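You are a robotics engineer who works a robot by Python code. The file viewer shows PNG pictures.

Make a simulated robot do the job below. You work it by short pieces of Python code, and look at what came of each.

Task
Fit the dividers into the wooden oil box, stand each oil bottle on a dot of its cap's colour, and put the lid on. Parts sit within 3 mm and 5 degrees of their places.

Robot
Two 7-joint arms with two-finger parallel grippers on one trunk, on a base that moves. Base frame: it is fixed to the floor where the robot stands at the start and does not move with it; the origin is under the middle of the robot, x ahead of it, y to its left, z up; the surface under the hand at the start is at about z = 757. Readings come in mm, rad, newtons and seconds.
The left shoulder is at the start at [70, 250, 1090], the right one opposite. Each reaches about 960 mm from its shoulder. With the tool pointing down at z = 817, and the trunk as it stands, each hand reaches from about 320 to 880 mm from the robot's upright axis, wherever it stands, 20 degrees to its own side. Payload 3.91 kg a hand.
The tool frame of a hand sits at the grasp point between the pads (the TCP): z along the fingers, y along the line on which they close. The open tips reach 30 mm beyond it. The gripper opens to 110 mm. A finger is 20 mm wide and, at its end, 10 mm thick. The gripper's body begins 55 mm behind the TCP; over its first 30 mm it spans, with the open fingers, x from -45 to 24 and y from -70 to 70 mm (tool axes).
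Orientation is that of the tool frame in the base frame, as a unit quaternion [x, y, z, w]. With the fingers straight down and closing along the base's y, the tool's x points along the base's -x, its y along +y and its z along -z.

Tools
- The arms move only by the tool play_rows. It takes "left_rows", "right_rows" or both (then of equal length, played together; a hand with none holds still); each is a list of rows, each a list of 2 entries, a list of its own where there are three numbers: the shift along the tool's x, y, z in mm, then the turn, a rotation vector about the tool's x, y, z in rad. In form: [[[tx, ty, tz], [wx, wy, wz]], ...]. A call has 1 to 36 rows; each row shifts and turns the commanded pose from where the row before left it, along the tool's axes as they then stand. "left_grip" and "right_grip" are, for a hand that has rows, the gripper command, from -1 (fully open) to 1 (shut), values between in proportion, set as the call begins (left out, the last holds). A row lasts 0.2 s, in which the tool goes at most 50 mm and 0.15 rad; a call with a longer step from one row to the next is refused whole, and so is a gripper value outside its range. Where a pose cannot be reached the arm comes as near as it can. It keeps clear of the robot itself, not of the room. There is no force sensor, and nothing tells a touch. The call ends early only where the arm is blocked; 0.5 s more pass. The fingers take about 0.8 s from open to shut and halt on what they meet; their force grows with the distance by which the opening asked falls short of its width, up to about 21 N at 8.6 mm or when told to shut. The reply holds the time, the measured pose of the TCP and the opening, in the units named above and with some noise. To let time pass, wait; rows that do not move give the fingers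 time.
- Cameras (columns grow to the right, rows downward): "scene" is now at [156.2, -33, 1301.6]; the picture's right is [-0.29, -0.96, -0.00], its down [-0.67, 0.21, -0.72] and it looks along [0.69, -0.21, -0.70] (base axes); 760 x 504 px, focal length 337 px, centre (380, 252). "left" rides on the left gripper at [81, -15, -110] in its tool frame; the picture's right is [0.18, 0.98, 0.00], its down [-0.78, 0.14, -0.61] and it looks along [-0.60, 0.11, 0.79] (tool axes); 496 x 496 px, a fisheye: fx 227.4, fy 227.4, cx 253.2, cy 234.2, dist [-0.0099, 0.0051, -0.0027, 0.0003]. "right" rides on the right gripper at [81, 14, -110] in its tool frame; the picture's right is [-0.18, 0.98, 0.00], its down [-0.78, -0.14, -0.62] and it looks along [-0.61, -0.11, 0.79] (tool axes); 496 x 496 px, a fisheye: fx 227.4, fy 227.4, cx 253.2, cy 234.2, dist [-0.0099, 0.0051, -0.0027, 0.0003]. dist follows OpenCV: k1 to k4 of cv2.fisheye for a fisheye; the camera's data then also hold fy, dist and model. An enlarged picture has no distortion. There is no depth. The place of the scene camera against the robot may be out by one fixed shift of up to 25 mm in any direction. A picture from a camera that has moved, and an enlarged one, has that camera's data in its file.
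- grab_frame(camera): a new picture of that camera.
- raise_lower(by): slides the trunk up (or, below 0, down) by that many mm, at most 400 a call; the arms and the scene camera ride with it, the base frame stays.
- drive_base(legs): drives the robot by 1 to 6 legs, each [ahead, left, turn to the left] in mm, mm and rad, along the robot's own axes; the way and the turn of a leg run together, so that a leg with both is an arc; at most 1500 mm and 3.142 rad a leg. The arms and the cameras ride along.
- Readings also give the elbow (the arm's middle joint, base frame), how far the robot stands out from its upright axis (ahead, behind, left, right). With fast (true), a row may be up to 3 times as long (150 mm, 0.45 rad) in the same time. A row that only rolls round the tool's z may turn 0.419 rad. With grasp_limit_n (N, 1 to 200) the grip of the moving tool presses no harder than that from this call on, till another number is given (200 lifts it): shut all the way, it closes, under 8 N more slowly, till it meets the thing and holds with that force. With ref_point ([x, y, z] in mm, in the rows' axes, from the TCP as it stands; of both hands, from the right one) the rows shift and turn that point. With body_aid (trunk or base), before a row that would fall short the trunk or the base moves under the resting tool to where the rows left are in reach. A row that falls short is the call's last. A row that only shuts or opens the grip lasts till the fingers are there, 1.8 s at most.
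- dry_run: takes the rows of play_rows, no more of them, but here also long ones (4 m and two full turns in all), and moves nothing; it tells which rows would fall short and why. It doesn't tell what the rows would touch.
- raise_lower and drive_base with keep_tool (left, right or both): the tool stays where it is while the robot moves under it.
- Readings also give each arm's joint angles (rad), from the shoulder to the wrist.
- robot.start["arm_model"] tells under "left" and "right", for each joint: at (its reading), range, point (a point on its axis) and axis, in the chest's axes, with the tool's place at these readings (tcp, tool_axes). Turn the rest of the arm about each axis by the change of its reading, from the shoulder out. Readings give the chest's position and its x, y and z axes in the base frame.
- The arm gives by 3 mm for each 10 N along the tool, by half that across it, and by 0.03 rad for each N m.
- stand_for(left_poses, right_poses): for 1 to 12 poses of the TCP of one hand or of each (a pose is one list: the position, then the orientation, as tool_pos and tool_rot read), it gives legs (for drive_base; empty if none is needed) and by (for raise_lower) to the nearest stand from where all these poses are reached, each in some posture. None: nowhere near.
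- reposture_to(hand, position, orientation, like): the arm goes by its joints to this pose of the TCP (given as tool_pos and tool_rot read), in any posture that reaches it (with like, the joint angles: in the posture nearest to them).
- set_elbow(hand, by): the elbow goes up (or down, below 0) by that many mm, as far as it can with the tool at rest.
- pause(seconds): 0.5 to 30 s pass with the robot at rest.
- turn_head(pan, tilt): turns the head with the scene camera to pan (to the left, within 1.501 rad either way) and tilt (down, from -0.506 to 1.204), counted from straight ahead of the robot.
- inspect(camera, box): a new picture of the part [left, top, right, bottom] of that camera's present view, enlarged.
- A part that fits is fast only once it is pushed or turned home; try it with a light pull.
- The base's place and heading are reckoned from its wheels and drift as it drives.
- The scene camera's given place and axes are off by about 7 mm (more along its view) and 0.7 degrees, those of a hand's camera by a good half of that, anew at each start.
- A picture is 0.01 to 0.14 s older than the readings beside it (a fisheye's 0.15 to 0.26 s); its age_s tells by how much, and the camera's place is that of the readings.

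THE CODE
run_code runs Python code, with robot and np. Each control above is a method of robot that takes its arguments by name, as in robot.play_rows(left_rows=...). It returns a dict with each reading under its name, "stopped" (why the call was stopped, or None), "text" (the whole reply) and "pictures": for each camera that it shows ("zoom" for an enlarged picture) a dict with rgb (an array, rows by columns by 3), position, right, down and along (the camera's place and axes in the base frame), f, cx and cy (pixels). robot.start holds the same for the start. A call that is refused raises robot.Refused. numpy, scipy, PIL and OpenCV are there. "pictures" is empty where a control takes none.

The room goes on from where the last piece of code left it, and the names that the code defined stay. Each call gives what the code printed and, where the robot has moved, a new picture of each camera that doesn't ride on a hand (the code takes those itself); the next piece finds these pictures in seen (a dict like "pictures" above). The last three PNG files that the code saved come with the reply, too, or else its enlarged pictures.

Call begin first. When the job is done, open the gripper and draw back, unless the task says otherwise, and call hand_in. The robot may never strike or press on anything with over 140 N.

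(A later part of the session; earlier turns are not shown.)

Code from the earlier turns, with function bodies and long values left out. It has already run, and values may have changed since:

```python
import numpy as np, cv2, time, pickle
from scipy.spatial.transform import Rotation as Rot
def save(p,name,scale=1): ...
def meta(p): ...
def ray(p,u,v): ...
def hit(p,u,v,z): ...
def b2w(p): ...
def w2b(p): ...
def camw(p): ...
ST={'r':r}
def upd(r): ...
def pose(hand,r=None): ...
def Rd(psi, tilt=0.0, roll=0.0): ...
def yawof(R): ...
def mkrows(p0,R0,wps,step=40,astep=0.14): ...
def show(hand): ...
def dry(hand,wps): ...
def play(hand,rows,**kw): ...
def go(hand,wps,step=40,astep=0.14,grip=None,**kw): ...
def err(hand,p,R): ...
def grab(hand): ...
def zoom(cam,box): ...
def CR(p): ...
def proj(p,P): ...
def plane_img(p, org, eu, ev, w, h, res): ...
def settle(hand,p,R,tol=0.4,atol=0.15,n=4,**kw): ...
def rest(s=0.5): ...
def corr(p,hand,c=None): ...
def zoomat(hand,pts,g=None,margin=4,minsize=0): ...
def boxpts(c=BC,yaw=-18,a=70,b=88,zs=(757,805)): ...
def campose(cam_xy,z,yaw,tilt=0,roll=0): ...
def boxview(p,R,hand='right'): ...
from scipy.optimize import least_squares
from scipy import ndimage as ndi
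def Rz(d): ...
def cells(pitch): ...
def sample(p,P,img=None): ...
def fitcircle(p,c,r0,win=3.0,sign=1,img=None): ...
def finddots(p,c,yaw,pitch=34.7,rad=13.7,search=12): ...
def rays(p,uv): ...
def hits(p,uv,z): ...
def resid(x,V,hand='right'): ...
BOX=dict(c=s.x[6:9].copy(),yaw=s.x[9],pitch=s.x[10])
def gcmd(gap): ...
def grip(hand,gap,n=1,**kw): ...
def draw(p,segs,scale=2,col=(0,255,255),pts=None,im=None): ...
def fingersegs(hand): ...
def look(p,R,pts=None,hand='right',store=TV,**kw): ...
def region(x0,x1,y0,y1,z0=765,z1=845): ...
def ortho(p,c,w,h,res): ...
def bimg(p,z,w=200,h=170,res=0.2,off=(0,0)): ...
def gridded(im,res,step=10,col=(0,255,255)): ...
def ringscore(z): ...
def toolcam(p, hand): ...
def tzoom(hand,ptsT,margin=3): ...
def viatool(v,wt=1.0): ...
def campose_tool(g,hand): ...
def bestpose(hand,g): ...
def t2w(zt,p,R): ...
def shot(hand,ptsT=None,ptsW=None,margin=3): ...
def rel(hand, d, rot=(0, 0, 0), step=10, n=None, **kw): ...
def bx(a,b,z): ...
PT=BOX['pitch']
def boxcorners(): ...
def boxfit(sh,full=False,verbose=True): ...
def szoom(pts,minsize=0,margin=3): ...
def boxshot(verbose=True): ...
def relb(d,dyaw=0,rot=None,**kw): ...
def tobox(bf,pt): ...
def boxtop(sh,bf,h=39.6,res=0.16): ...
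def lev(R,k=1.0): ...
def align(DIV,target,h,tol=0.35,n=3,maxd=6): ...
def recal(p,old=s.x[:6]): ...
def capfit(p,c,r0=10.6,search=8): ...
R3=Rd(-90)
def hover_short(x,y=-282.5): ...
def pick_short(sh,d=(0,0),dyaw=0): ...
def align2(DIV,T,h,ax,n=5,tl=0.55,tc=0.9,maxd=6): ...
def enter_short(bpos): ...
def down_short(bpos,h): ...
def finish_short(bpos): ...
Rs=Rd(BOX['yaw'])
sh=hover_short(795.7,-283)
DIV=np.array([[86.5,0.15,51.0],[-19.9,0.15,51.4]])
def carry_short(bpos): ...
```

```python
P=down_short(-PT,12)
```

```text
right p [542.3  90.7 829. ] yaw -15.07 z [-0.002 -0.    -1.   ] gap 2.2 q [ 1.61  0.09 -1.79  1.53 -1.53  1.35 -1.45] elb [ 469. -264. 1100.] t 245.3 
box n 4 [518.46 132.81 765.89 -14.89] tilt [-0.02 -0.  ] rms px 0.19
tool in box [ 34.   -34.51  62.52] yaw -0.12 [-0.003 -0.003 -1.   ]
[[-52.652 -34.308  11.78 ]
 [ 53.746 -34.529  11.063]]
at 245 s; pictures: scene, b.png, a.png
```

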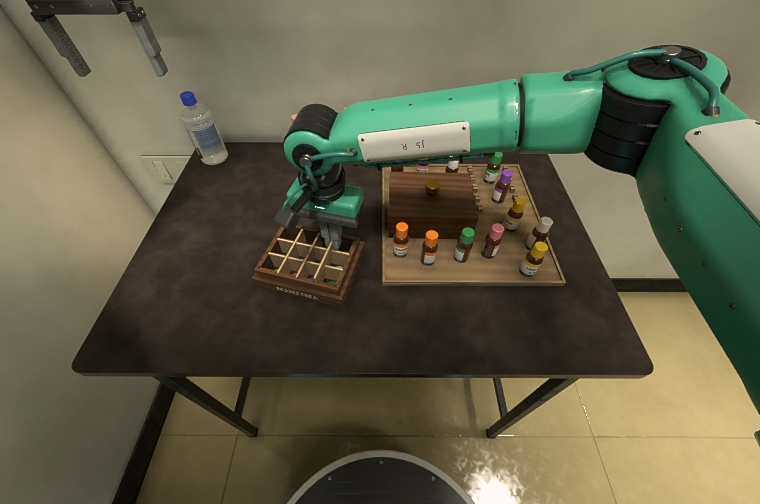

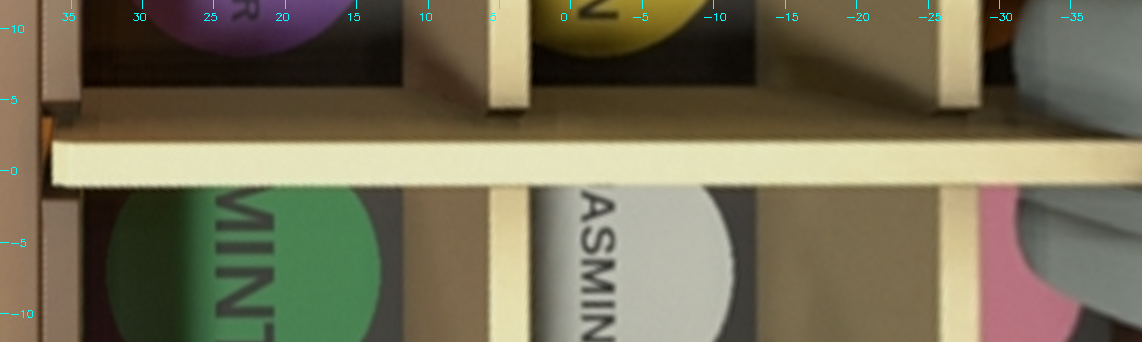

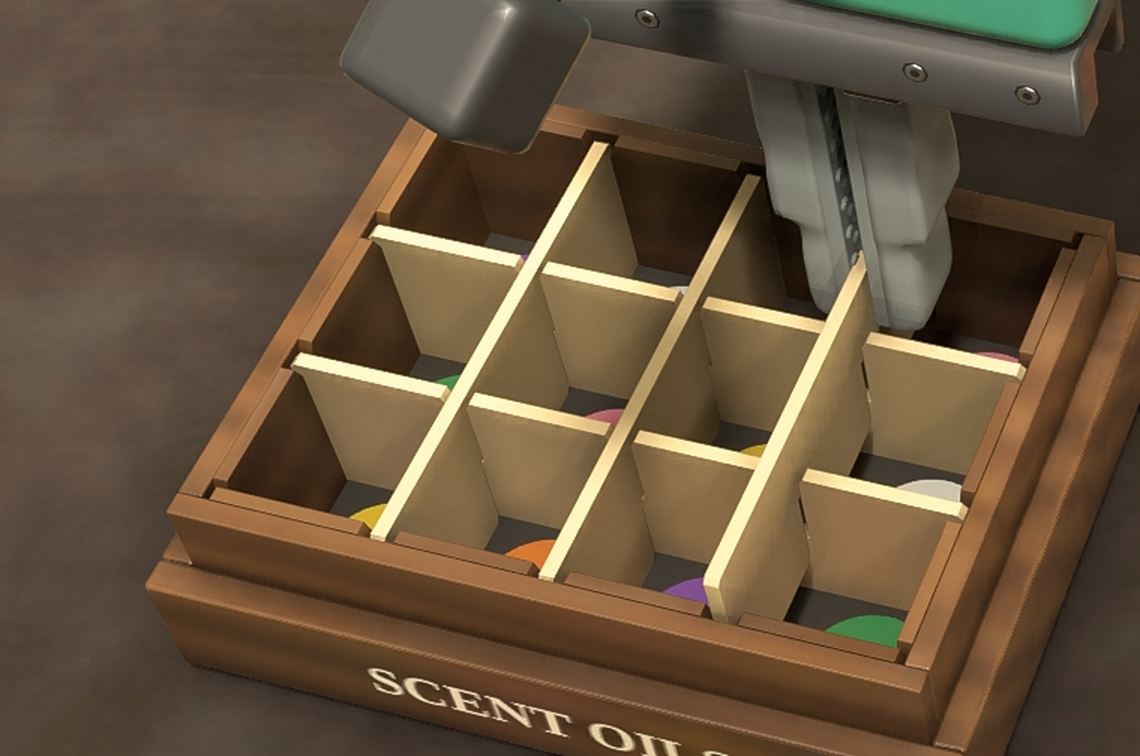

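```python
finish_short(-PT)
p,R=campose((519,132),935,BOX['yaw'],10); go('right',[(p,R)]); rest()
shA,bfA=boxshot(); save(boxtop(shA,bfA),'c.png')
```

```text
right p [542.8  89.3 816.6] yaw -15.18 z [ 0.001 -0.004 -1.   ] gap 2.2 q [ 1.6   0.09 -1.82  1.52 -1.53  1.33 -1.45] elb [ 468. -263. 1098.] t 247.2 
box n 2 [519.58 132.1  765.03 -14.95] tilt [-0. -0.] rms px 0.0
tool in box [ 33.69 -35.08  51.94] yaw -0.17 [ 0.001 -0.005 -1.   ]
[[-52.744 -34.91    0.828]
 [ 53.656 -35.227   0.567]]
right p [543.9  89.6 909.4] yaw -15.07 z [-0.001  0.004 -1.   ] gap 11.8 q [ 1.71  0.11 -1.71  1.55 -1.43  1.44 -1.46] elb [ 465. -275. 1144.] t 250.9 
box n 7 [518.68 132.54 766.27 -15.  ] tilt [-0. -0.] rms px 0.12
tool in box [ 34.54 -34.3  143.34] yaw -0.06 [-0.002  0.005 -1.   ]
Traceback (most recent call last):
  File "code54", line 4, in <module>
    shA,bfA=boxshot(); save(boxtop(shA,bfA),'c.png')
            ~~~~~~~^^
  File "code26", line 3, in boxshot
    sh=shot('right',ptsW=boxcorners()); bf=boxfit(sh,verbose=verbose)
                                           ~~~~~~^^^^^^^^^^^^^^^^^^^^
  File "code24", line 9, in boxfit
    s_=least_squares(f,[*BOX['c'],BOX['yaw'],0,0],x_scale=[1,1,1,.5,.005,.005],loss='soft_l1')
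  File "code24", line 8, in f
    return np.r_[(proj(sh['w'],P)-uv).ravel()/0.3,x[4:6]/(0.05 if full else 0.002)]
                  ~~~~~~~~~~~~~~~^~~
ValueError: operands could not be broadcast together with shapes (0,2) (0,)
at 252 s; pictures: scene, b.png, c.png, a.png
```

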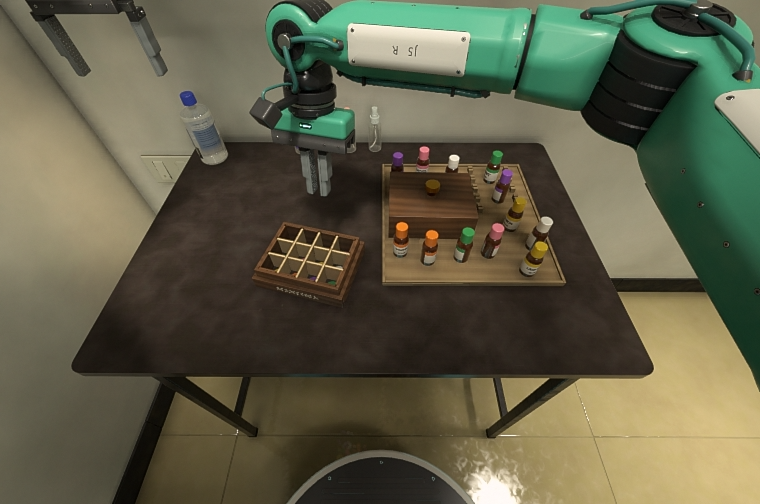

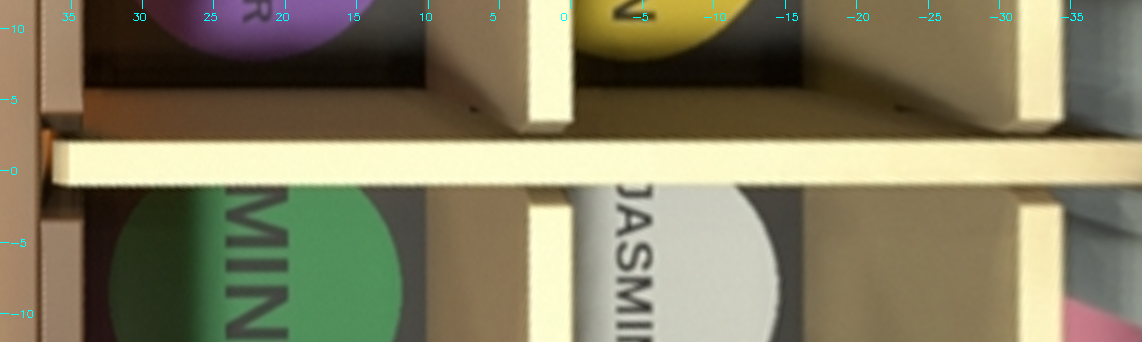

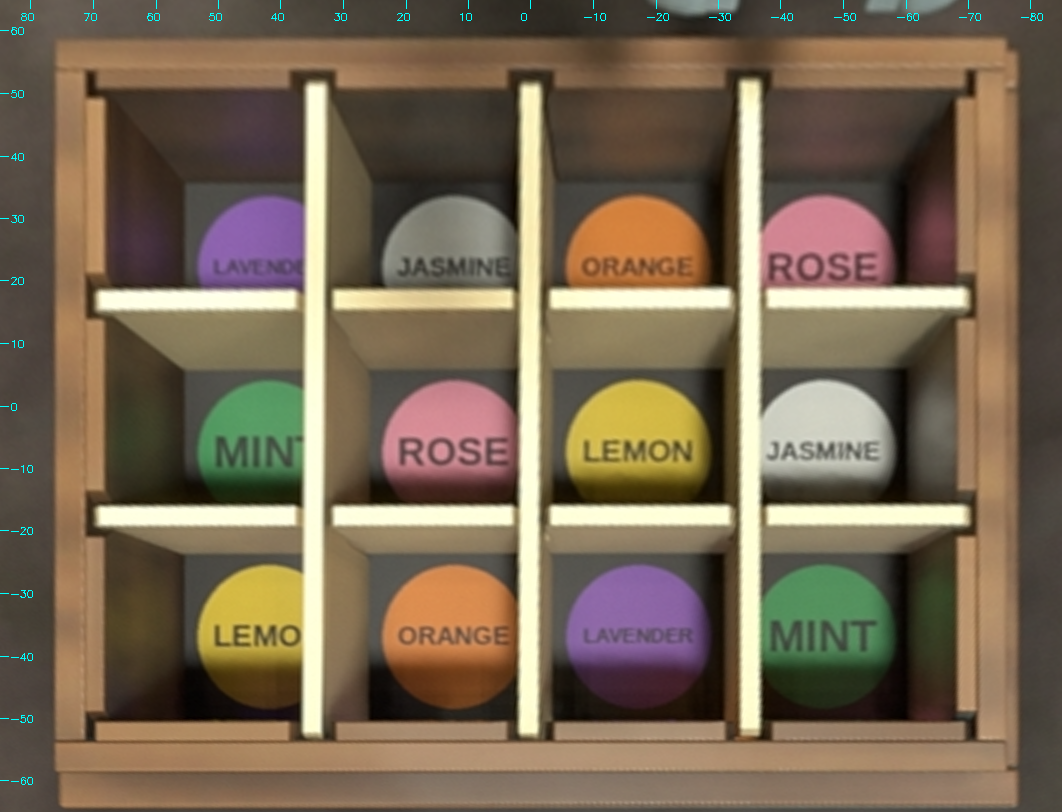

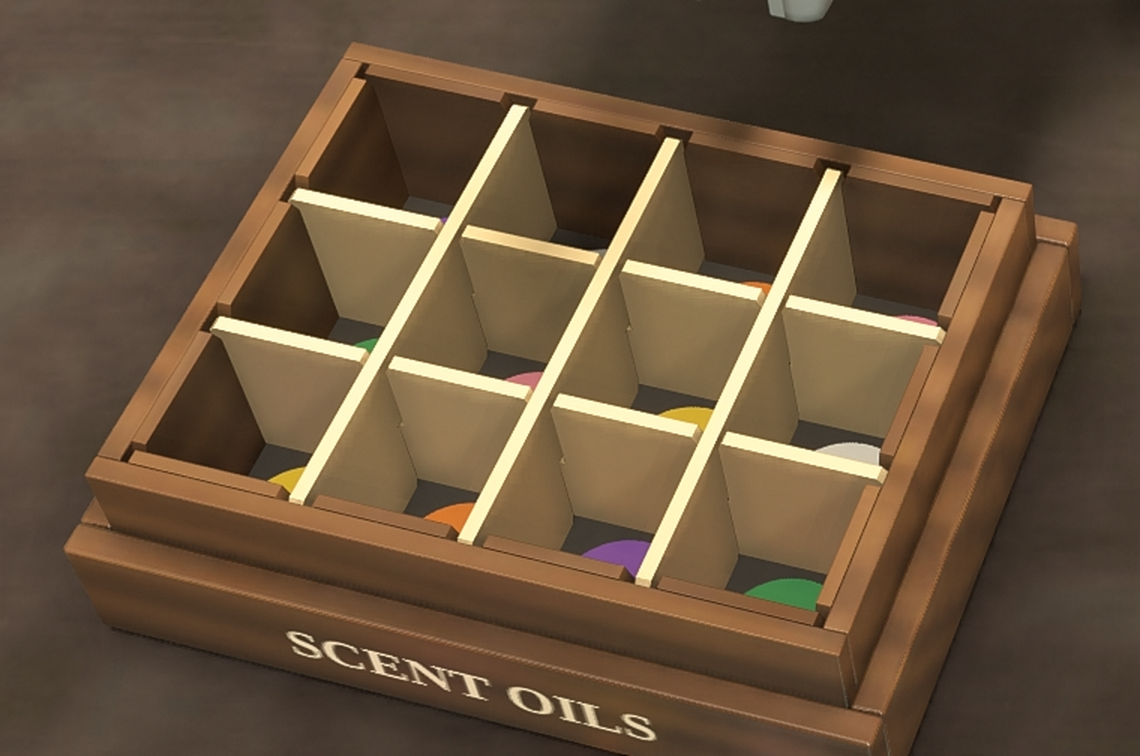

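```python
def edge_model():
    P=[];N=[];K=[]
    def add(axis,pos,sgn,lo,hi,z,kind):
        for t in np.arange(lo,hi+.01,1.5):
            P.append([pos,t,z] if axis==0 else [t,pos,z]); N.append([sgn,0,0] if axis==0 else [0,sgn,0]); K.append(kind)
    ac=[(i-1)*PT for i in range(3)]; bc=[(1.5-j)*PT for j in range(4)]
    for sg in(-1,1):
        add(0,sg*58.6,sg,-73,73,39.6,0); add(1,sg*76.05,sg,-55,55,39.6,0)
        for b_ in bc: add(0,sg*50.8,-sg,b_-12,b_+12,39.6,1)
        for a_ in ac: add(1,sg*68.0,-sg,a_-12,a_+12,39.6,1)
        for a0 in(-PT/2,PT/2):
            for b_ in bc: add(0,a0+sg*1.6,sg,b_-12,b_+12,38.9,2)
        for b0 in(-PT,0,PT):
            for a_ in ac: add(1,b0+sg*1.6,sg,a_-12,a_+12,38.9,2)
    return np.array(P),np.array(N,float),np.array(K)
EP,EN,EK=edge_model()
def rimfit(sh,search=7,verbose=True,kinds=(0,1,2)):
    w=sh['w']; img=np.log(ndi.gaussian_filter(w['rgb'].astype(np.float32).mean(2),0.6)+12)
    sel=np.isin(EK,kinds); P0,N0,K0=EP[sel],EN[sel],EK[sel]
    res=0.25; best=(-1,)
    for dyaw in(-1.5,0,1.5):
        R=Rz(BOX['yaw']+dyaw); W_,H_=124+2*search,160+2*search
        nu,nv=int(W_/res),int(H_/res); uu,vv=np.meshgrid((np.arange(nu)-nu//2)*res,(np.arange(nv)-nv//2)*res)
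        I=sample(w,BOX['c']+[0,0,39.3]+uu[...,None]*R[:,0]+vv[...,None]*R[:,1],img)
        gy,gx=np.gradient(ndi.gaussian_filter(np.nan_to_num(I,nan=4),1.5)); k=int(search/res); acc=np.zeros((2*k+1,2*k+1))
        for p_,n_,kd in zip(P0[::2],N0[::2],K0[::2]):
            ix,iy=int(round(p_[0]/res))+nu//2,int(round(p_[1]/res))+nv//2
            g=-(gx if n_[0] else gy)[iy-k:iy+k+1,ix-k:ix+k+1]*(n_[0]+n_[1])
            acc+=np.clip(abs(g) if kd==0 else g,0,0.08)
        iy,ix=np.unravel_index(acc.argmax(),acc.shape)
        if acc.max()>best[0]: best=(acc.max(),BOX['c']+R@[(ix-k)*res,(iy-k)*res,0],BOX['yaw']+dyaw)
    x=np.r_[best[1],best[2],0,0]
    def Rof(x): return Rot.from_rotvec([x[4],x[5],0]).as_matrix()@Rz(x[3])
    for win in(1.6,1.0,0.8):
        R=Rof(x); ts_=np.arange(-win-.3,win+.31,0.1); Pw=x[:3]+P0@R.T; Nw=N0@R.T
        v=sample(w,Pw[:,None]+ts_[None,:,None]*Nw[:,None],img); bad=np.isnan(v).any(1)
        g=-ndi.gaussian_filter1d(np.nan_to_num(np.exp(v)),1.5,axis=1,order=1,mode='nearest')/np.nan_to_num(np.exp(v),nan=1).mean(1,keepdims=True)
        g[K0==0]=abs(g[K0==0]); kk=g.argmax(1); st=g.max(1); ok=(~bad)&(kk>2)&(kk<len(ts_)-3)&(st>0.018)
        Q=(Pw+ts_[kk][:,None]*Nw)[ok]; D=Q-w['position']
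        def f(x):
            R=Rof(x); o=(w['position']-x[:3])@R; d=D@R; H=o+d*((P0[ok,2]-o[2])/d[:,2])[:,None]
            return np.r_[((H-P0[ok])*N0[ok]).sum(1)/0.25,x[4:6]/0.0007]
        s_=least_squares(f,x,x_scale=[1,1,1,.5,.005,.005],loss='cauchy'); x=s_.x
    R=Rof(x); inl=abs(s_.fun[:-2])<1.6; na=int((inl&(N0[ok,0]!=0)).sum()); nb=int((inl&(N0[ok,1]!=0)).sum())
    if verbose: print('rim n',na,nb,x[:4].round(2),'tilt',np.degrees(x[4:]).round(2))
    return dict(c=x[:3],R=R,yaw=x[3],tp=R.T@(sh['p']-x[:3]),tR=R.T@sh['R'],n=(na,nb),pts=Q[inl],res=s_.fun[:-2]*0.25,idx=np.where(sel)[0][ok])
shA=shot('right',ptsW=boxcorners())
t0=time.time(); bf=rimfit(shA); print(time.time()-t0)
_fd=finddots
def finddots(p,c,yaw,pitch=34.7,rad=13.7,search=0.5): return _fd(p,c,yaw,pitch,rad,search)
bd=boxfit(shA)
for key in sorted(set((int(EK[i]),int(EN[i,0]!=0),round(float(EP[i]@abs(EN[i])),1)) for i in bf['idx'])):
    m=[j for j,i in enumerate(bf['idx']) if (int(EK[i]),int(EN[i,0]!=0),round(float(EP[i]@abs(EN[i])),1))==key]; print(key,len(m),np.median(bf['res'][m]).round(2),end=' | ')
save(boxtop(shA,bf),'c.png')
```

```text
rim n 546 417 [519.6  132.3  766.21 -15.  ] tilt [-0.99 -0.01]
0.4533860683441162
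box n 8 [519.55 132.86 766.09 -14.98] tilt [-0. -0.] rms px 0.08
(0, 0, -76.0) 74 0.61 | (0, 0, 76.0) 48 -0.09 | (0, 1, -58.6) 75 -0.29 | (0, 1, 58.6) 95 -0.09 | (1, 0, -68.0) 51 0.09 | (1, 0, 68.0) 51 -0.4 | (1, 1, -50.8) 68 0.09 | (1, 1, 50.8) 54 -0.01 | (2, 0, -36.4) 48 0.21 | (2, 0, -33.2) 51 -0.21 | (2, 0, -1.6) 51 -0.2 | (2, 0, 1.6) 51 0.3 | (2, 0, 33.2) 51 -0.0 | (2, 0, 36.4) 51 -0.1 | (2, 1, -19.0) 68 -0.09 | (2, 1, -15.8) 68 -0.1 | (2, 1, 15.8) 68 0.1 | (2, 1, 19.0) 68 -0.1 |
at 252 s; pictures: c.png
```

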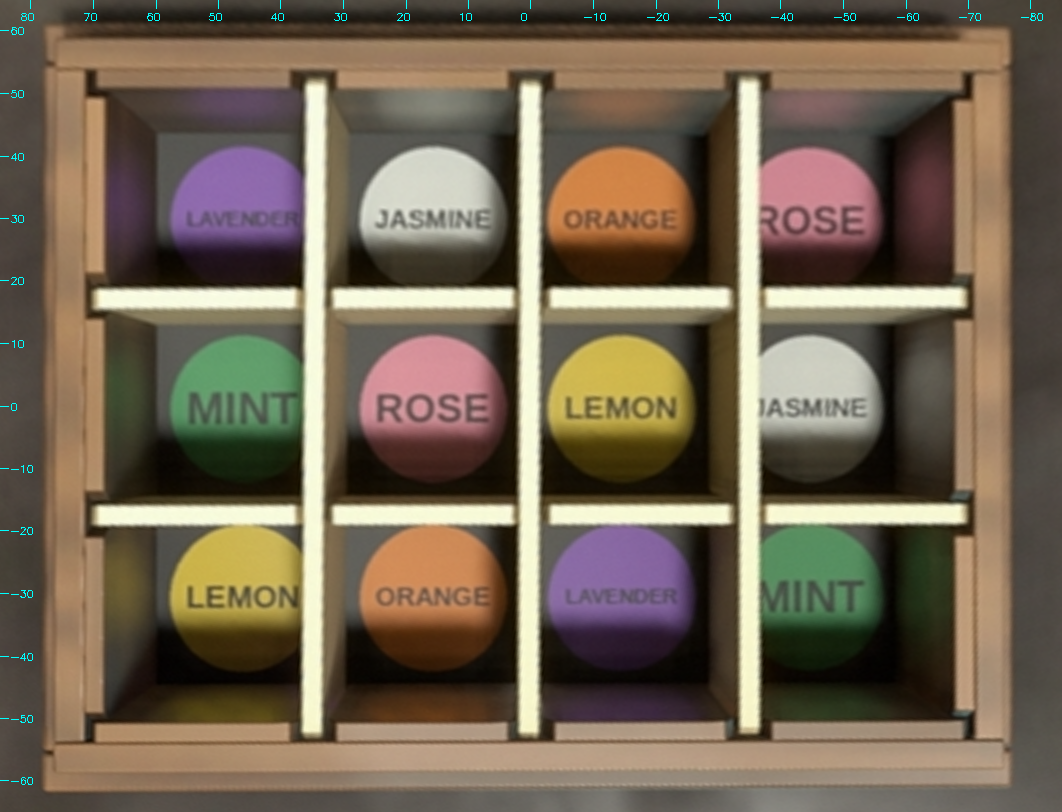

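```python
def rimfit(sh,search=7,verbose=True,kinds=(0,1,2)):
    w=sh['w']; img=np.log(ndi.gaussian_filter(w['rgb'].astype(np.float32).mean(2),0.6)+12)
    sel=np.isin(EK,kinds); P0,N0,K0=EP[sel],EN[sel],EK[sel]
    res=0.25; best=(-1,)
    for dyaw in(-1.5,0,1.5):
        R=Rz(BOX['yaw']+dyaw); W_,H_=124+2*search,160+2*search
        nu,nv=int(W_/res),int(H_/res); uu,vv=np.meshgrid((np.arange(nu)-nu//2)*res,(np.arange(nv)-nv//2)*res)
        I=sample(w,BOX['c']+[0,0,39.3]+uu[...,None]*R[:,0]+vv[...,None]*R[:,1],img)
        gy,gx=np.gradient(ndi.gaussian_filter(np.nan_to_num(I,nan=4),1.5)); k=int(search/res); acc=np.zeros((2*k+1,2*k+1))
        for p_,n_,kd in zip(P0[::2],N0[::2],K0[::2]):
            ix,iy=int(round(p_[0]/res))+nu//2,int(round(p_[1]/res))+nv//2
            g=-(gx if n_[0] else gy)[iy-k:iy+k+1,ix-k:ix+k+1]*(n_[0]+n_[1])
            acc+=np.clip(abs(g) if kd==0 else g,0,0.08)
        iy,ix=np.unravel_index(acc.argmax(),acc.shape)
        if acc.max()>best[0]: best=(acc.max(),BOX['c']+R@[(ix-k)*res,(iy-k)*res,0],BOX['yaw']+dyaw)
    x=np.r_[best[1],best[2]]
    for win in(1.6,1.0,0.8):
        R=Rz(x[3]); ts_=np.arange(-win-.3,win+.31,0.1); Pw=x[:3]+P0@R.T; Nw=N0@R.T
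        v=sample(w,Pw[:,None]+ts_[None,:,None]*Nw[:,None],img); bad=np.isnan(v).any(1)
        g=-ndi.gaussian_filter1d(np.nan_to_num(np.exp(v)),1.5,axis=1,order=1,mode='nearest')/np.nan_to_num(np.exp(v),nan=1).mean(1,keepdims=True)
        g[K0==0]=abs(g[K0==0]); kk=g.argmax(1); st=g.max(1); ok=(~bad)&(kk>2)&(kk<len(ts_)-3)&(st>0.018)
        Q=(Pw+ts_[kk][:,None]*Nw)[ok]; D=Q-w['position']
        def f(x):
            R=Rz(x[3]); o=(w['position']-x[:3])@R; d=D@R; H=o+d*((P0[ok,2]-o[2])/d[:,2])[:,None]
            return ((H-P0[ok])*N0[ok]).sum(1)/0.25
        s_=least_squares(f,x,x_scale=[1,1,1,.5],loss='cauchy'); x=s_.x
    R=Rz(x[3]); inl=abs(s_.fun)<1.6; na=int((inl&(N0[ok,0]!=0)).sum()); nb=int((inl&(N0[ok,1]!=0)).sum())
    if verbose: print('rim n',na,nb,x[:4].round(2))
    return dict(c=x[:3],R=R,yaw=x[3],tp=R.T@(sh['p']-x[:3]),tR=R.T@sh['R'],n=(na,nb),pts=Q[inl])
bf=rimfit(shA)
BOX['yaw']=-15.0; BOX['c'][:]=[519.3,132.2,765.6]
BOT={'orange1':(552.3,-34),'orange2':(533.1,-85.6),'green1':(540.3,-149),'pink1':(550.4,-202.6),'lemon1':(508.7,-266.7),'white1':(567.6,-293.1),'lemon2':(619,-259.6),
     'purple1':(703,-253.6),'green2':(766.5,-247.2),'purple2':(757.3,-32.8),'pink2':(779.1,-91.6),'white2':(749.5,-151.8)}
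ZCAP=838.
obs=[]
for yaw in(-60,-150):
    go('right',[([*BOT['orange1'],895],Rd(yaw))],grip=gcmd(38),astep=0.149); rest()
    sh=shot('right',ptsW=[[BOT['orange1'][0]+x,BOT['orange1'][1]+y,z] for x in(-20,20) for y in(-20,20) for z in(765,840)])
    f=capfit(sh['w'],[*BOT['orange1'],ZCAP],10.5,5); print(f,sh['w']['position']); obs.append((sh,f))
def circ(c,r): a_=np.linspace(0,2*np.pi,25); return np.asarray(c)+r*np.stack([np.cos(a_),np.sin(a_),0*a_],1)
save(np.hstack([draw(sh['w'],[circ(f[0],f[1]),circ([*f[0][:2],765.5],13.7)],1.4) for sh,f in obs]),'a.png')
```

```text
rim n 544 375 [519.58 132.8  766.17 -14.97]
(array([552.165, -34.467, 838.   ]), np.float64(10.467876264657589), 67) [ 524.83   46.16 1009.77]
(array([551.461, -34.487, 838.   ]), np.float64(9.708394270066787), 47) [ 635.125   -6.647 1009.664]
at 258 s; pictures: scene, a.png
```

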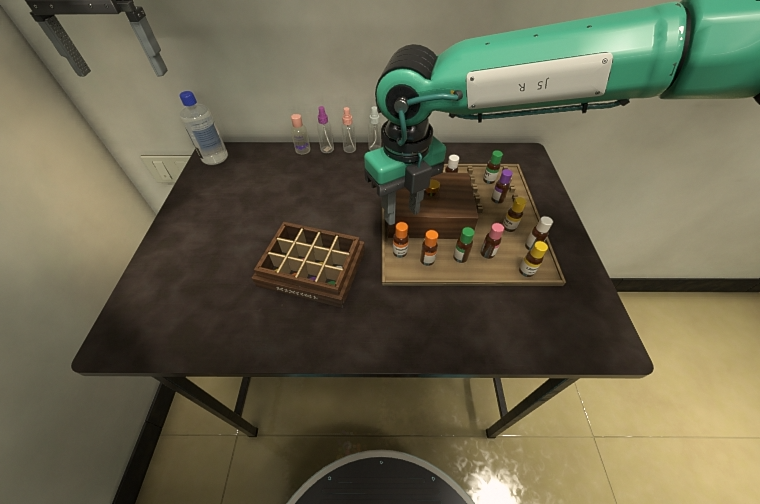

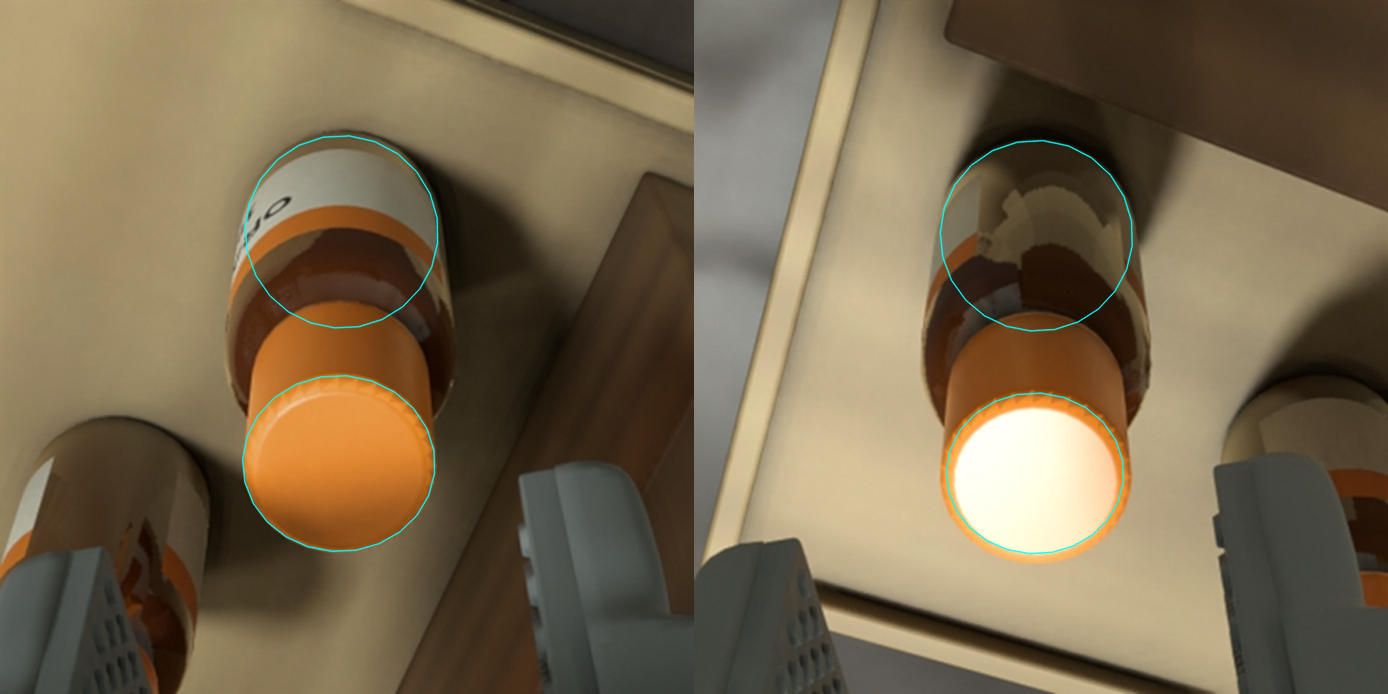

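```python
sh=obs[0][0]; w=sh['w']; cc=np.array([551.9,-33.9,0]); u=w['position']-cc; u[2]=0; u/=np.linalg.norm(u); v_=np.cross([0,0,1],u)
def zon(px,r):
    d=ray(w,*(np.array(px)/1.4)); t=((cc+u*r-w['position'])@u)/(d@u); return (w['position']+t*d)[2]
print('cap chamfer',zon((340,376),10.45),'cap bottom',zon((342,301),10.45),'label top',zon((342,228),13.9),'label bottom',zon((343,149),13.9),'bottom',zon((343,133),13.9))
save(gridded(plane_img(w,cc+[0,0,803],v_,[0,0,-1],50,130,0.12)[0],0.12,5),'a.png')
zs=szoom([[551,y,z] for y in(-10,-110) for z in(760,850)],minsize=126); save(zs,'b.png',1.5)
```

```text
cap chamfer 839.6966141707933 cap bottom 819.0186182295724 label top 804.9545231698946 label bottom 774.5113145791806 bottom 767.4572005283443
at 258 s; pictures: a.png, b.png
```

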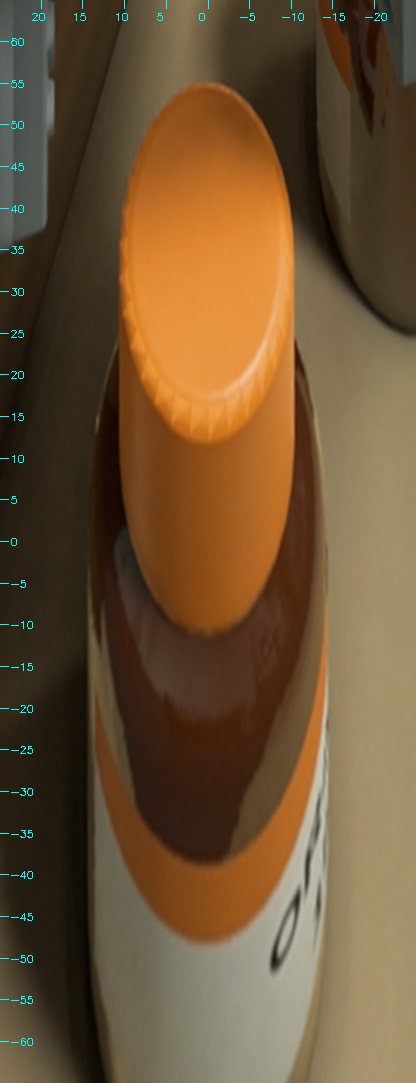

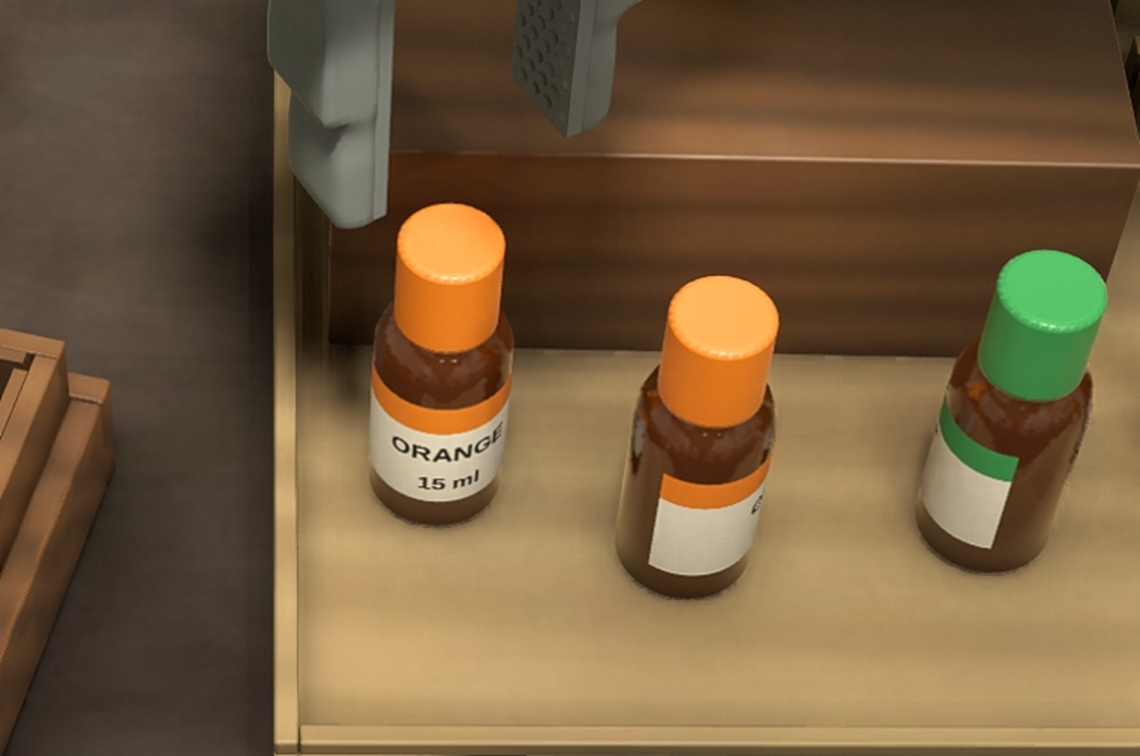

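```python
RC,RB=10.47,14.25
def bottle_pts(c,cam,ax,parts):
    """c: centre of bottle's foot; ax: up axis. returns points and outward normals"""
    u=cam-c; u=u-ax*(u@ax); dist=np.linalg.norm(u); u/=dist; v=np.cross(ax,u); P=[];N=[];K=[]
    def arc(r,h,a0,a1,n,k):
        for t in np.radians(np.linspace(a0,a1,n)):
            d=u*np.cos(t)+v*np.sin(t); P.append(c+d*r+ax*h); N.append(d); K.append(k)
    def side(r,h0,h1,n,k):
        t=np.arccos(r/dist)
        for sg in(-1,1):
            d=u*np.cos(t)+sg*v*np.sin(t)
            for h in np.linspace(h0,h1,n): P.append(c+d*r+ax*h); N.append(d); K.append(k)
    if 'top' in parts: arc(RC,73.9,90,270,30,0)
    if 'capb' in parts: arc(RC,53.5,-60,60,30,1)
    if 'caps' in parts: side(RC,68,73,4,2)
    if 'body' in parts: side(RB,5,40,12,3)
    if 'foot' in parts: arc(RB,2.5,-65,65,24,4)
    return np.array(P),np.array(N),np.array(K)
def bottlefit(p,c,ax=np.array([0,0,1.]),parts=('top','capb','caps','body'),search=5):
    img=ndi.gaussian_filter(p['rgb'].astype(np.float32),(0.8,0.8,0)); c=np.array(c,float)
    P,N,K=bottle_pts(c,p['position'],ax,parts)
    g=np.arange(-search,search+.01,0.25); dd=np.array([[x,y,0] for x in g for y in g])
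    A=sample(p,P[None]+dd[:,None]+0.3*N[None],img); B=sample(p,P[None]+dd[:,None]-0.3*N[None],img)
    sc=np.nan_to_num(np.clip(np.linalg.norm(A-B,axis=2),0,45)).sum(1); c=c+dd[sc.argmax()]
    for win in(1.0,0.7):
        P,N,K=bottle_pts(c,p['position'],ax,parts); ts_=np.arange(-win-.2,win+.21,0.05)
        v=np.nan_to_num(sample(p,P[:,None]+ts_[None,:,None]*N[:,None],img))
        gr=np.linalg.norm(ndi.gaussian_filter1d(v,2,axis=1,order=1,mode='nearest'),axis=2); kk=gr.argmax(1)
        ok=(kk>3)&(kk<len(ts_)-4)&(gr.max(1)>0.7); t=ts_[kk]
        s_=least_squares(lambda x:(N[ok,:2]@x-t[ok])/0.25,[0,0],loss='cauchy'); c[:2]+=s_.x
    info={int(k):(int((abs(s_.fun[K[ok]==k])<2).sum()),round(float(np.median(s_.fun[K[ok]==k]))*0.25,2)) for k in set(K[ok])}
    return c,info
for sh,f in obs: print(bottlefit(sh['w'],[*BOT['orange1'],765.5]))
ZF=765.5
def bottle_hover(name,yaw,z=885,gap=38):
    xy=BOT[name]
    go('right',[([*xy,z+12],Rd(yaw)),([*xy,z],Rd(yaw),12)],grip=gcmd(gap),astep=0.149); rest()
    sh=shot('right',ptsW=[[xy[0]+x,xy[1]+y,z_] for x in(-22,22) for y in(-22,22) for z_ in(765,842)])
    c,info=bottlefit(sh['w'],[*xy,ZF]); print(name,'at',c.round(1),info,'tool',sh['p'].round(1),sh['R'][:,2].round(3))
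    im=draw(sh['w'],[],1.3,pts=None); uv=proj(sh['w'],bottle_pts(c,sh['w']['position'],np.array([0,0,1.]),('top','capb','caps','body'))[0])
    for q in (uv+.5)*1.3-.5: cv2.circle(im,tuple(int(round(x)) for x in q),1,(0,255,255),-1)
    return sh,c,info,im
sh,c,info,im=bottle_hover('orange1',-60); save(im,'a.png')
```

```text
(array([551.971, -33.794, 765.5  ]), {0: (30, 0.09), 1: (30, 0.06), 2: (8, 0.15), 3: (18, 0.28)})
(array([551.889, -34.415, 765.5  ]), {0: (22, 0.01), 1: (30, -0.01), 2: (8, 0.11), 3: (22, 0.07)})
orange1 at [552.5 -33.4 765.5] {0: (30, 0.05), 1: (30, 0.0), 2: (7, 0.16), 3: (16, 0.26)} tool [551.1 -33.9 884.9] [ 0.001  0.006 -1.   ]
at 261 s; pictures: scene, a.png
```

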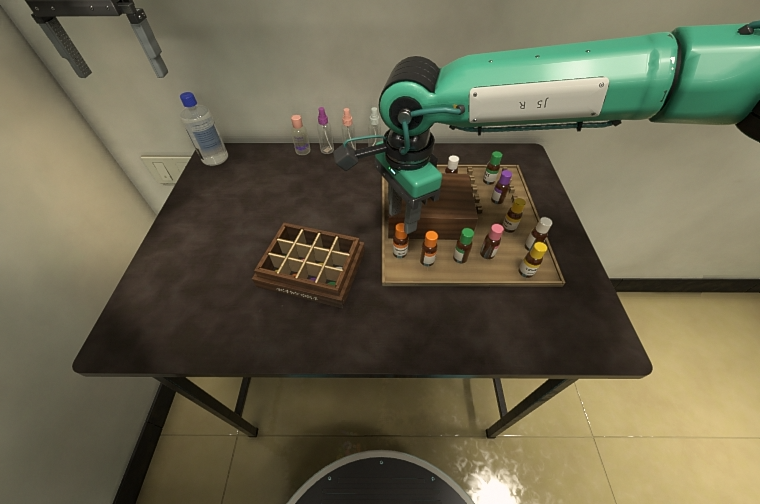

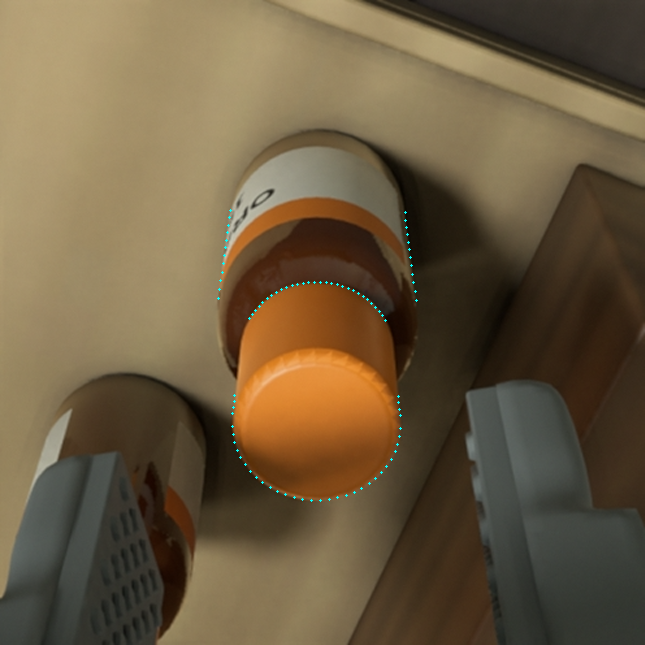

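```python
RB=14.05
def overlay(p,c,ax,parts,scale=1.3):
    im=draw(p,[],scale); uv=proj(p,bottle_pts(c,p['position'],ax,parts)[0])
    for q in (uv+.5)*scale-.5: cv2.circle(im,tuple(int(round(x)) for x in q),1,(0,255,255),-1)
    return im
def bottle_pick(sh,c,zlift=935):
    tip=sh['p']+sh['R'][:,2]*20
    rot=lev(sh['R'],0.5) if np.hypot(*sh['R'][:2,2])>0.005 else np.zeros(3)
    rel('right',[c[0]-sh['p'][0],c[1]-sh['p'][1],-6],rot=rot)
    rel('right',[0,0,852-sh['p'][2]+6],step=10)
    grip('right',0,n=1); g=grab('right'); p,R=bestpose('right',g); gap=ST['r']['right_finger_gap']
    print('gap',gap,'tool',p.round(1),R[:,2].round(3))
    if not 17<gap<22.5: return None
    zf=p[2]-ZF; ax=R.T@np.array([0,0,1.]); ax[1]=0; ax/=np.linalg.norm(ax)
    rel('right',[0,0,12],step=6); rel('right',[0,0,zlift-864],step=25); rest()
    b=shot('right',[[x,y,z] for x in(-20,22) for y in(-22,22) for z in(10,90)])
    f,info=bottlefit(b['t'],[0,0,zf],ax,('capb','body','foot'),search=3); print('in hand',f.round(2),info,'gap',ST['r']['right_finger_gap'])
    return f,ax,info,overlay(b['t'],f,ax,('capb','body','foot'))
res=bottle_pick(sh,c); save(res[3],'a.png',1.5)
```

```text
gap 19.8 tool [553.4 -33.8 851.8] [-0.003 -0.006 -1.   ]
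in hand [ 0.17 -0.1  86.34] {1: (21, 0.3), 3: (14, 0.11), 4: (23, -0.05)} gap 19.8
at 266 s; pictures: scene, a.png
```

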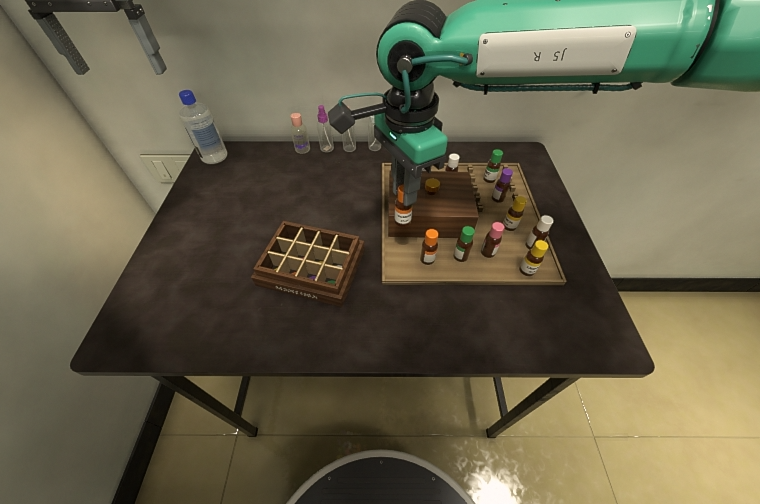

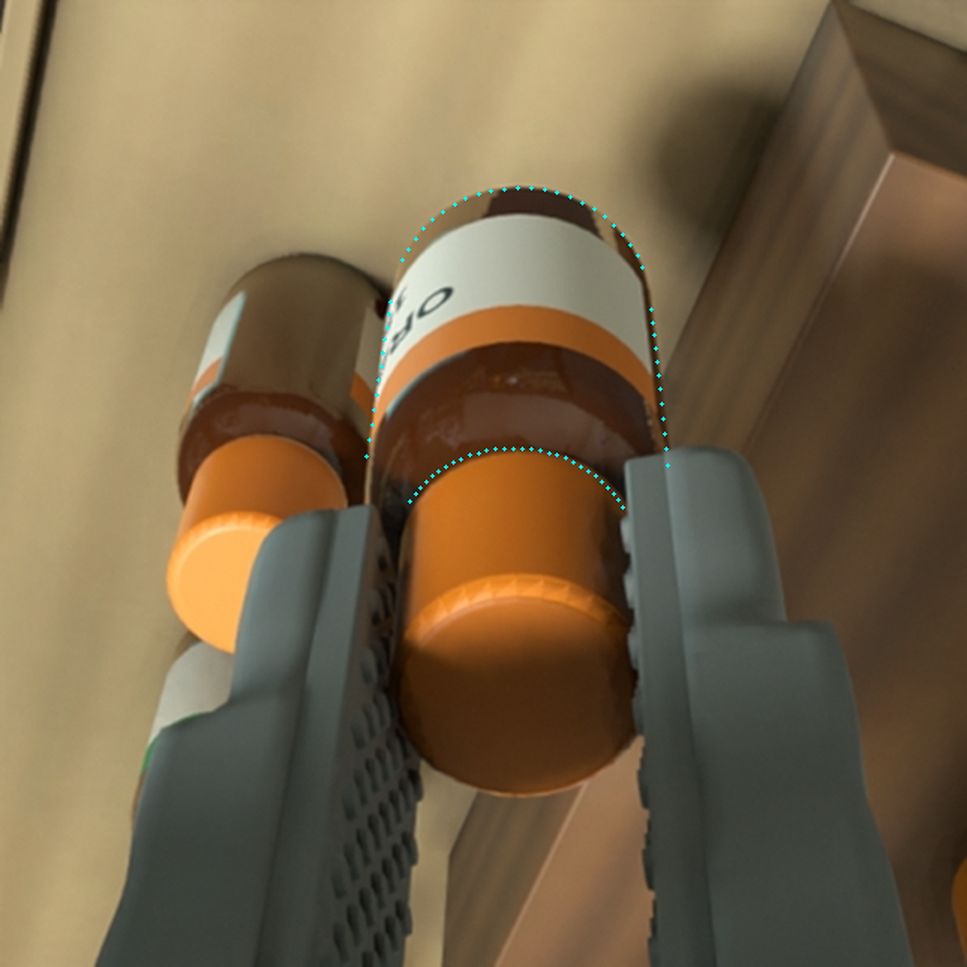

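```python
YB=-60.
def cellxy(i,j): return np.array([(i-1)*PT,(1.5-j)*PT])
def rimshot(verbose=False):
    sh=shot('right',ptsW=[bx(a,b,BOX['c'][2]+39.6) for a in(-60,60) for b in(-78,78)],margin=6); return sh,rimfit(sh,verbose=verbose)
def foot_err(f,T):
    sh,bf=rimshot(); P=tobox(bf,f); e=P[:2]-T
    dev=np.linalg.norm(bf['c'][:2]-BOX['c'][:2])
    print('  box',bf['c'].round(1),round(bf['yaw'],1),bf['n'],'err',e.round(2),'h %.1f'%P[2],'tz',bf['tR'][:2,2].round(3))
    good=min(bf['n'])>=45 and dev<4 and abs(bf['c'][2]-BOX['c'][2])<3
    return good,e,P[2],sh,bf
def bottle_align(f,ij):
    T=cellxy(*ij); Rb_=Rd(YB); tgt=bx(*T,0)-Rb_@[f[0],f[1],0]
    p,R=pose('right')
    go('right',[([p[0],p[1],max(p[2],950)],R),([tgt[0],tgt[1],950],Rb_),([tgt[0],tgt[1],ZF+f[2]+84],Rb_,10)],step=35,astep=0.149); rest()
    good,e,h,sh,bf=foot_err(f,T)
    if not good or np.linalg.norm(e)>7: print('CHECK'); return False,sh,bf,e,h
    if np.linalg.norm(e)>2.0: relb([-e[0],-e[1],0]); e=e*0
    relb([-e[0],-e[1],44-h],step=10); rest()
    for k in range(5):
        good,e,h,sh,bf=foot_err(f,T)
        if not good: print('CHECK'); return False,sh,bf,e,h
        if abs(e).max()<0.7: return True,sh,bf,e,h
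        relb([-0.65*e[0],-0.65*e[1],0.5*(43.5-h)]); rest()
    return False,sh,bf,e,h
def rimover(sh,bf,scale=1.5):
    im=draw(sh['w'],[],scale)
    for q in (proj(sh['w'],bf['pts'])+.5)*scale-.5: cv2.circle(im,tuple(int(round(x)) for x in q),1,(0,255,255),-1)
    return im
def sbox(): return szoom([bx(a_,b_,z) for a_ in(-55,55) for b_ in(-75,75) for z in(780,850)],minsize=126)
f=res[0]; ok,sh,bf,e,h=bottle_align(f,(2,2)); print(ok); save(rimover(sh,bf,2),'a.png'); save(sbox(),'b.png',1.5)
```

```text
box [518.8 133.2 765. ] -15.0 (460, 474) err [-0.42 -0.57] h 83.8 tz [0.001 0.005]
  box [519.2 132.  765.6] -15.0 (430, 449) err [ 0.71 -0.36] h 44.1 tz [0.001 0.005]
  box [519.2 132.1 765.4] -14.9 (425, 466) err [0.38 0.51] h 44.4 tz [0.002 0.006]
True
at 271 s; pictures: scene, a.png, b.png
```

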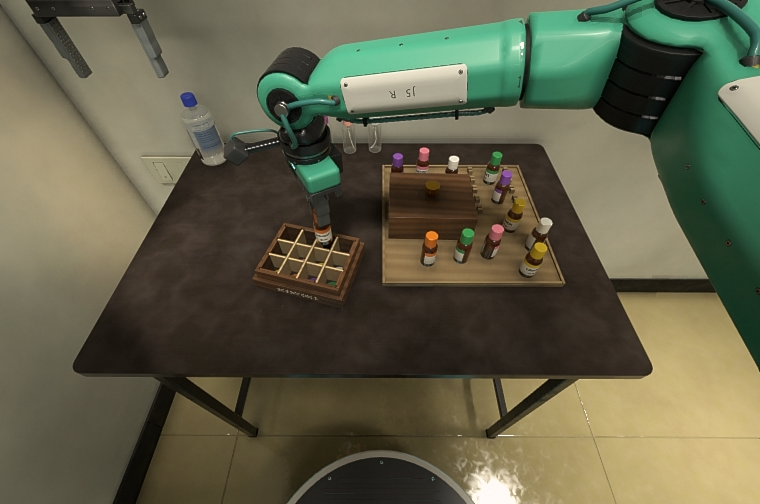

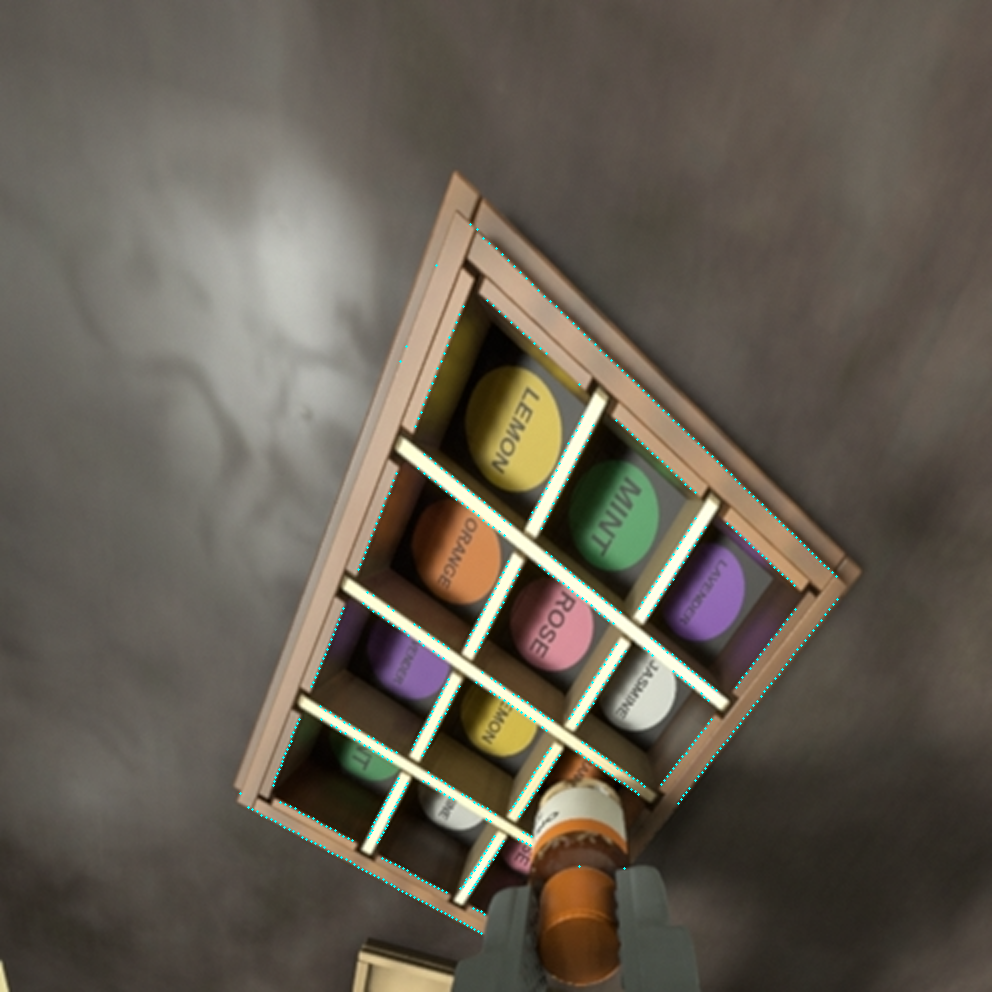

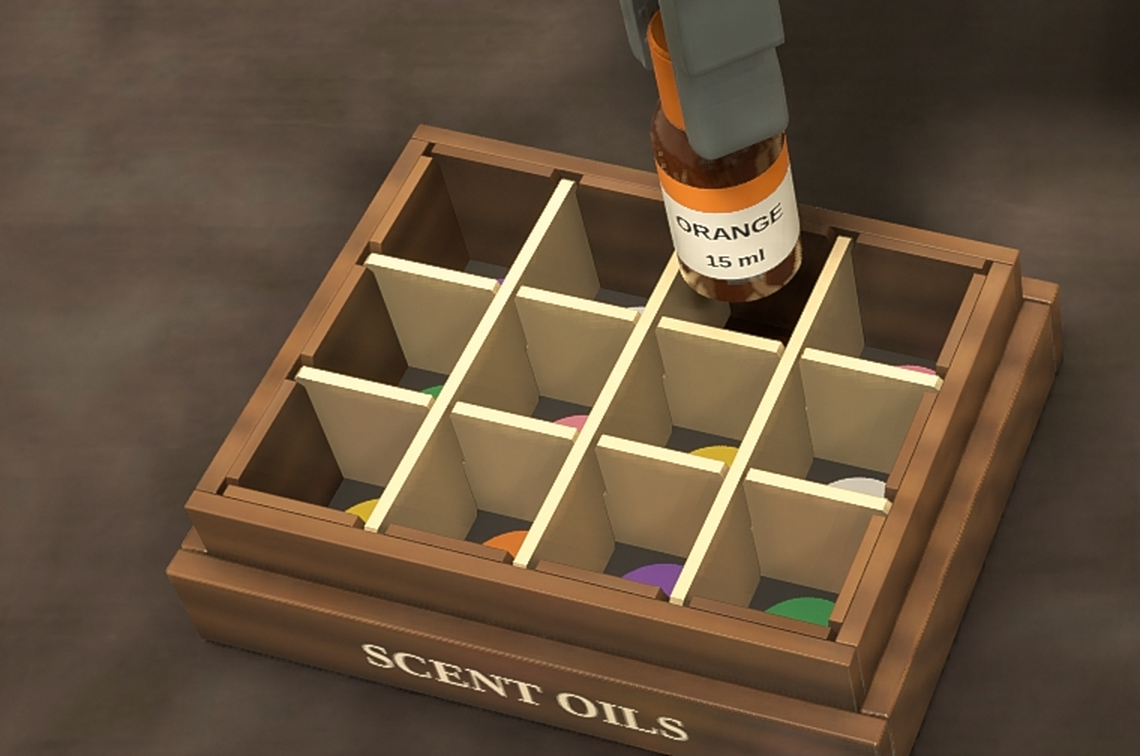

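```python
def capinhand(f,ax):
    b=shot('right',[[x,y,z] for x in(-20,22) for y in(-22,22) for z in(10,90)])
    c,info=bottlefit(b['t'],f,ax,('capb','top'),search=3); return c,info,b
def bottle_insert(f,ax,ij,e,h):
    T=cellxy(*ij); c0,_,_=capinhand(f,ax)
    relb([-0.4*e[0],-0.4*e[1],32-h],step=3); rest()
    good,e,h,sh,bf=foot_err(f,T); c1,info,b=capinhand(f,ax); print('  slip',(c1-c0).round(2))
    if not good or h>34 or np.linalg.norm(c1-c0)>0.6: print('STOP at entry'); return False
    relb([-0.5*e[0],-0.5*e[1],3-h],step=6); rest()
    good,e,h,sh,bf=foot_err(f,T)
    if not good or h>5.5: print('STOP at depth'); return False
    relb([-0.4*e[0],-0.4*e[1],-1.0-h],step=2); rest()
    good,e,h,sh,bf=foot_err(f,T); c1,info,b=capinhand(f,ax); print('  slip',(c1-c0).round(2))
    if h>1.8: print('STOP at floor'); return False
    grip('right',28,n=2); rel('right',[0,0,26],step=9); rel('right',[0,0,30],step=30)
    return True
print(bottle_insert(f,res[1],(2,2),e,h)); show('right'); save(sbox(),'b.png',1.5)
```

```text
box [519.6 132.  765.8] -15.0 (425, 453) err [-0.21 -0.14] h 32.3 tz [0.003 0.005]
  slip [ 0. -0.  0.]
  box [519.2 131.9 765. ] -15.0 (361, 371) err [-0.17  0.06] h 3.1 tz [0.001 0.006]
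  box [518.2 132.7 765.1] -15.1 (355, 392) err [0.72 0.01] h -0.2 tz [0.003 0.006]
  slip [ 0.06 -0.03  0.  ]
True
right p [550.  106.9 906.4] yaw -59.86 z [ 0.001  0.004 -1.   ] gap 27.8 q [ 1.74  0.06 -1.76  1.49 -1.4   1.4  -0.69] elb [ 462. -251. 1155.] t 278.5
at 279 s; pictures: scene, b.png
```

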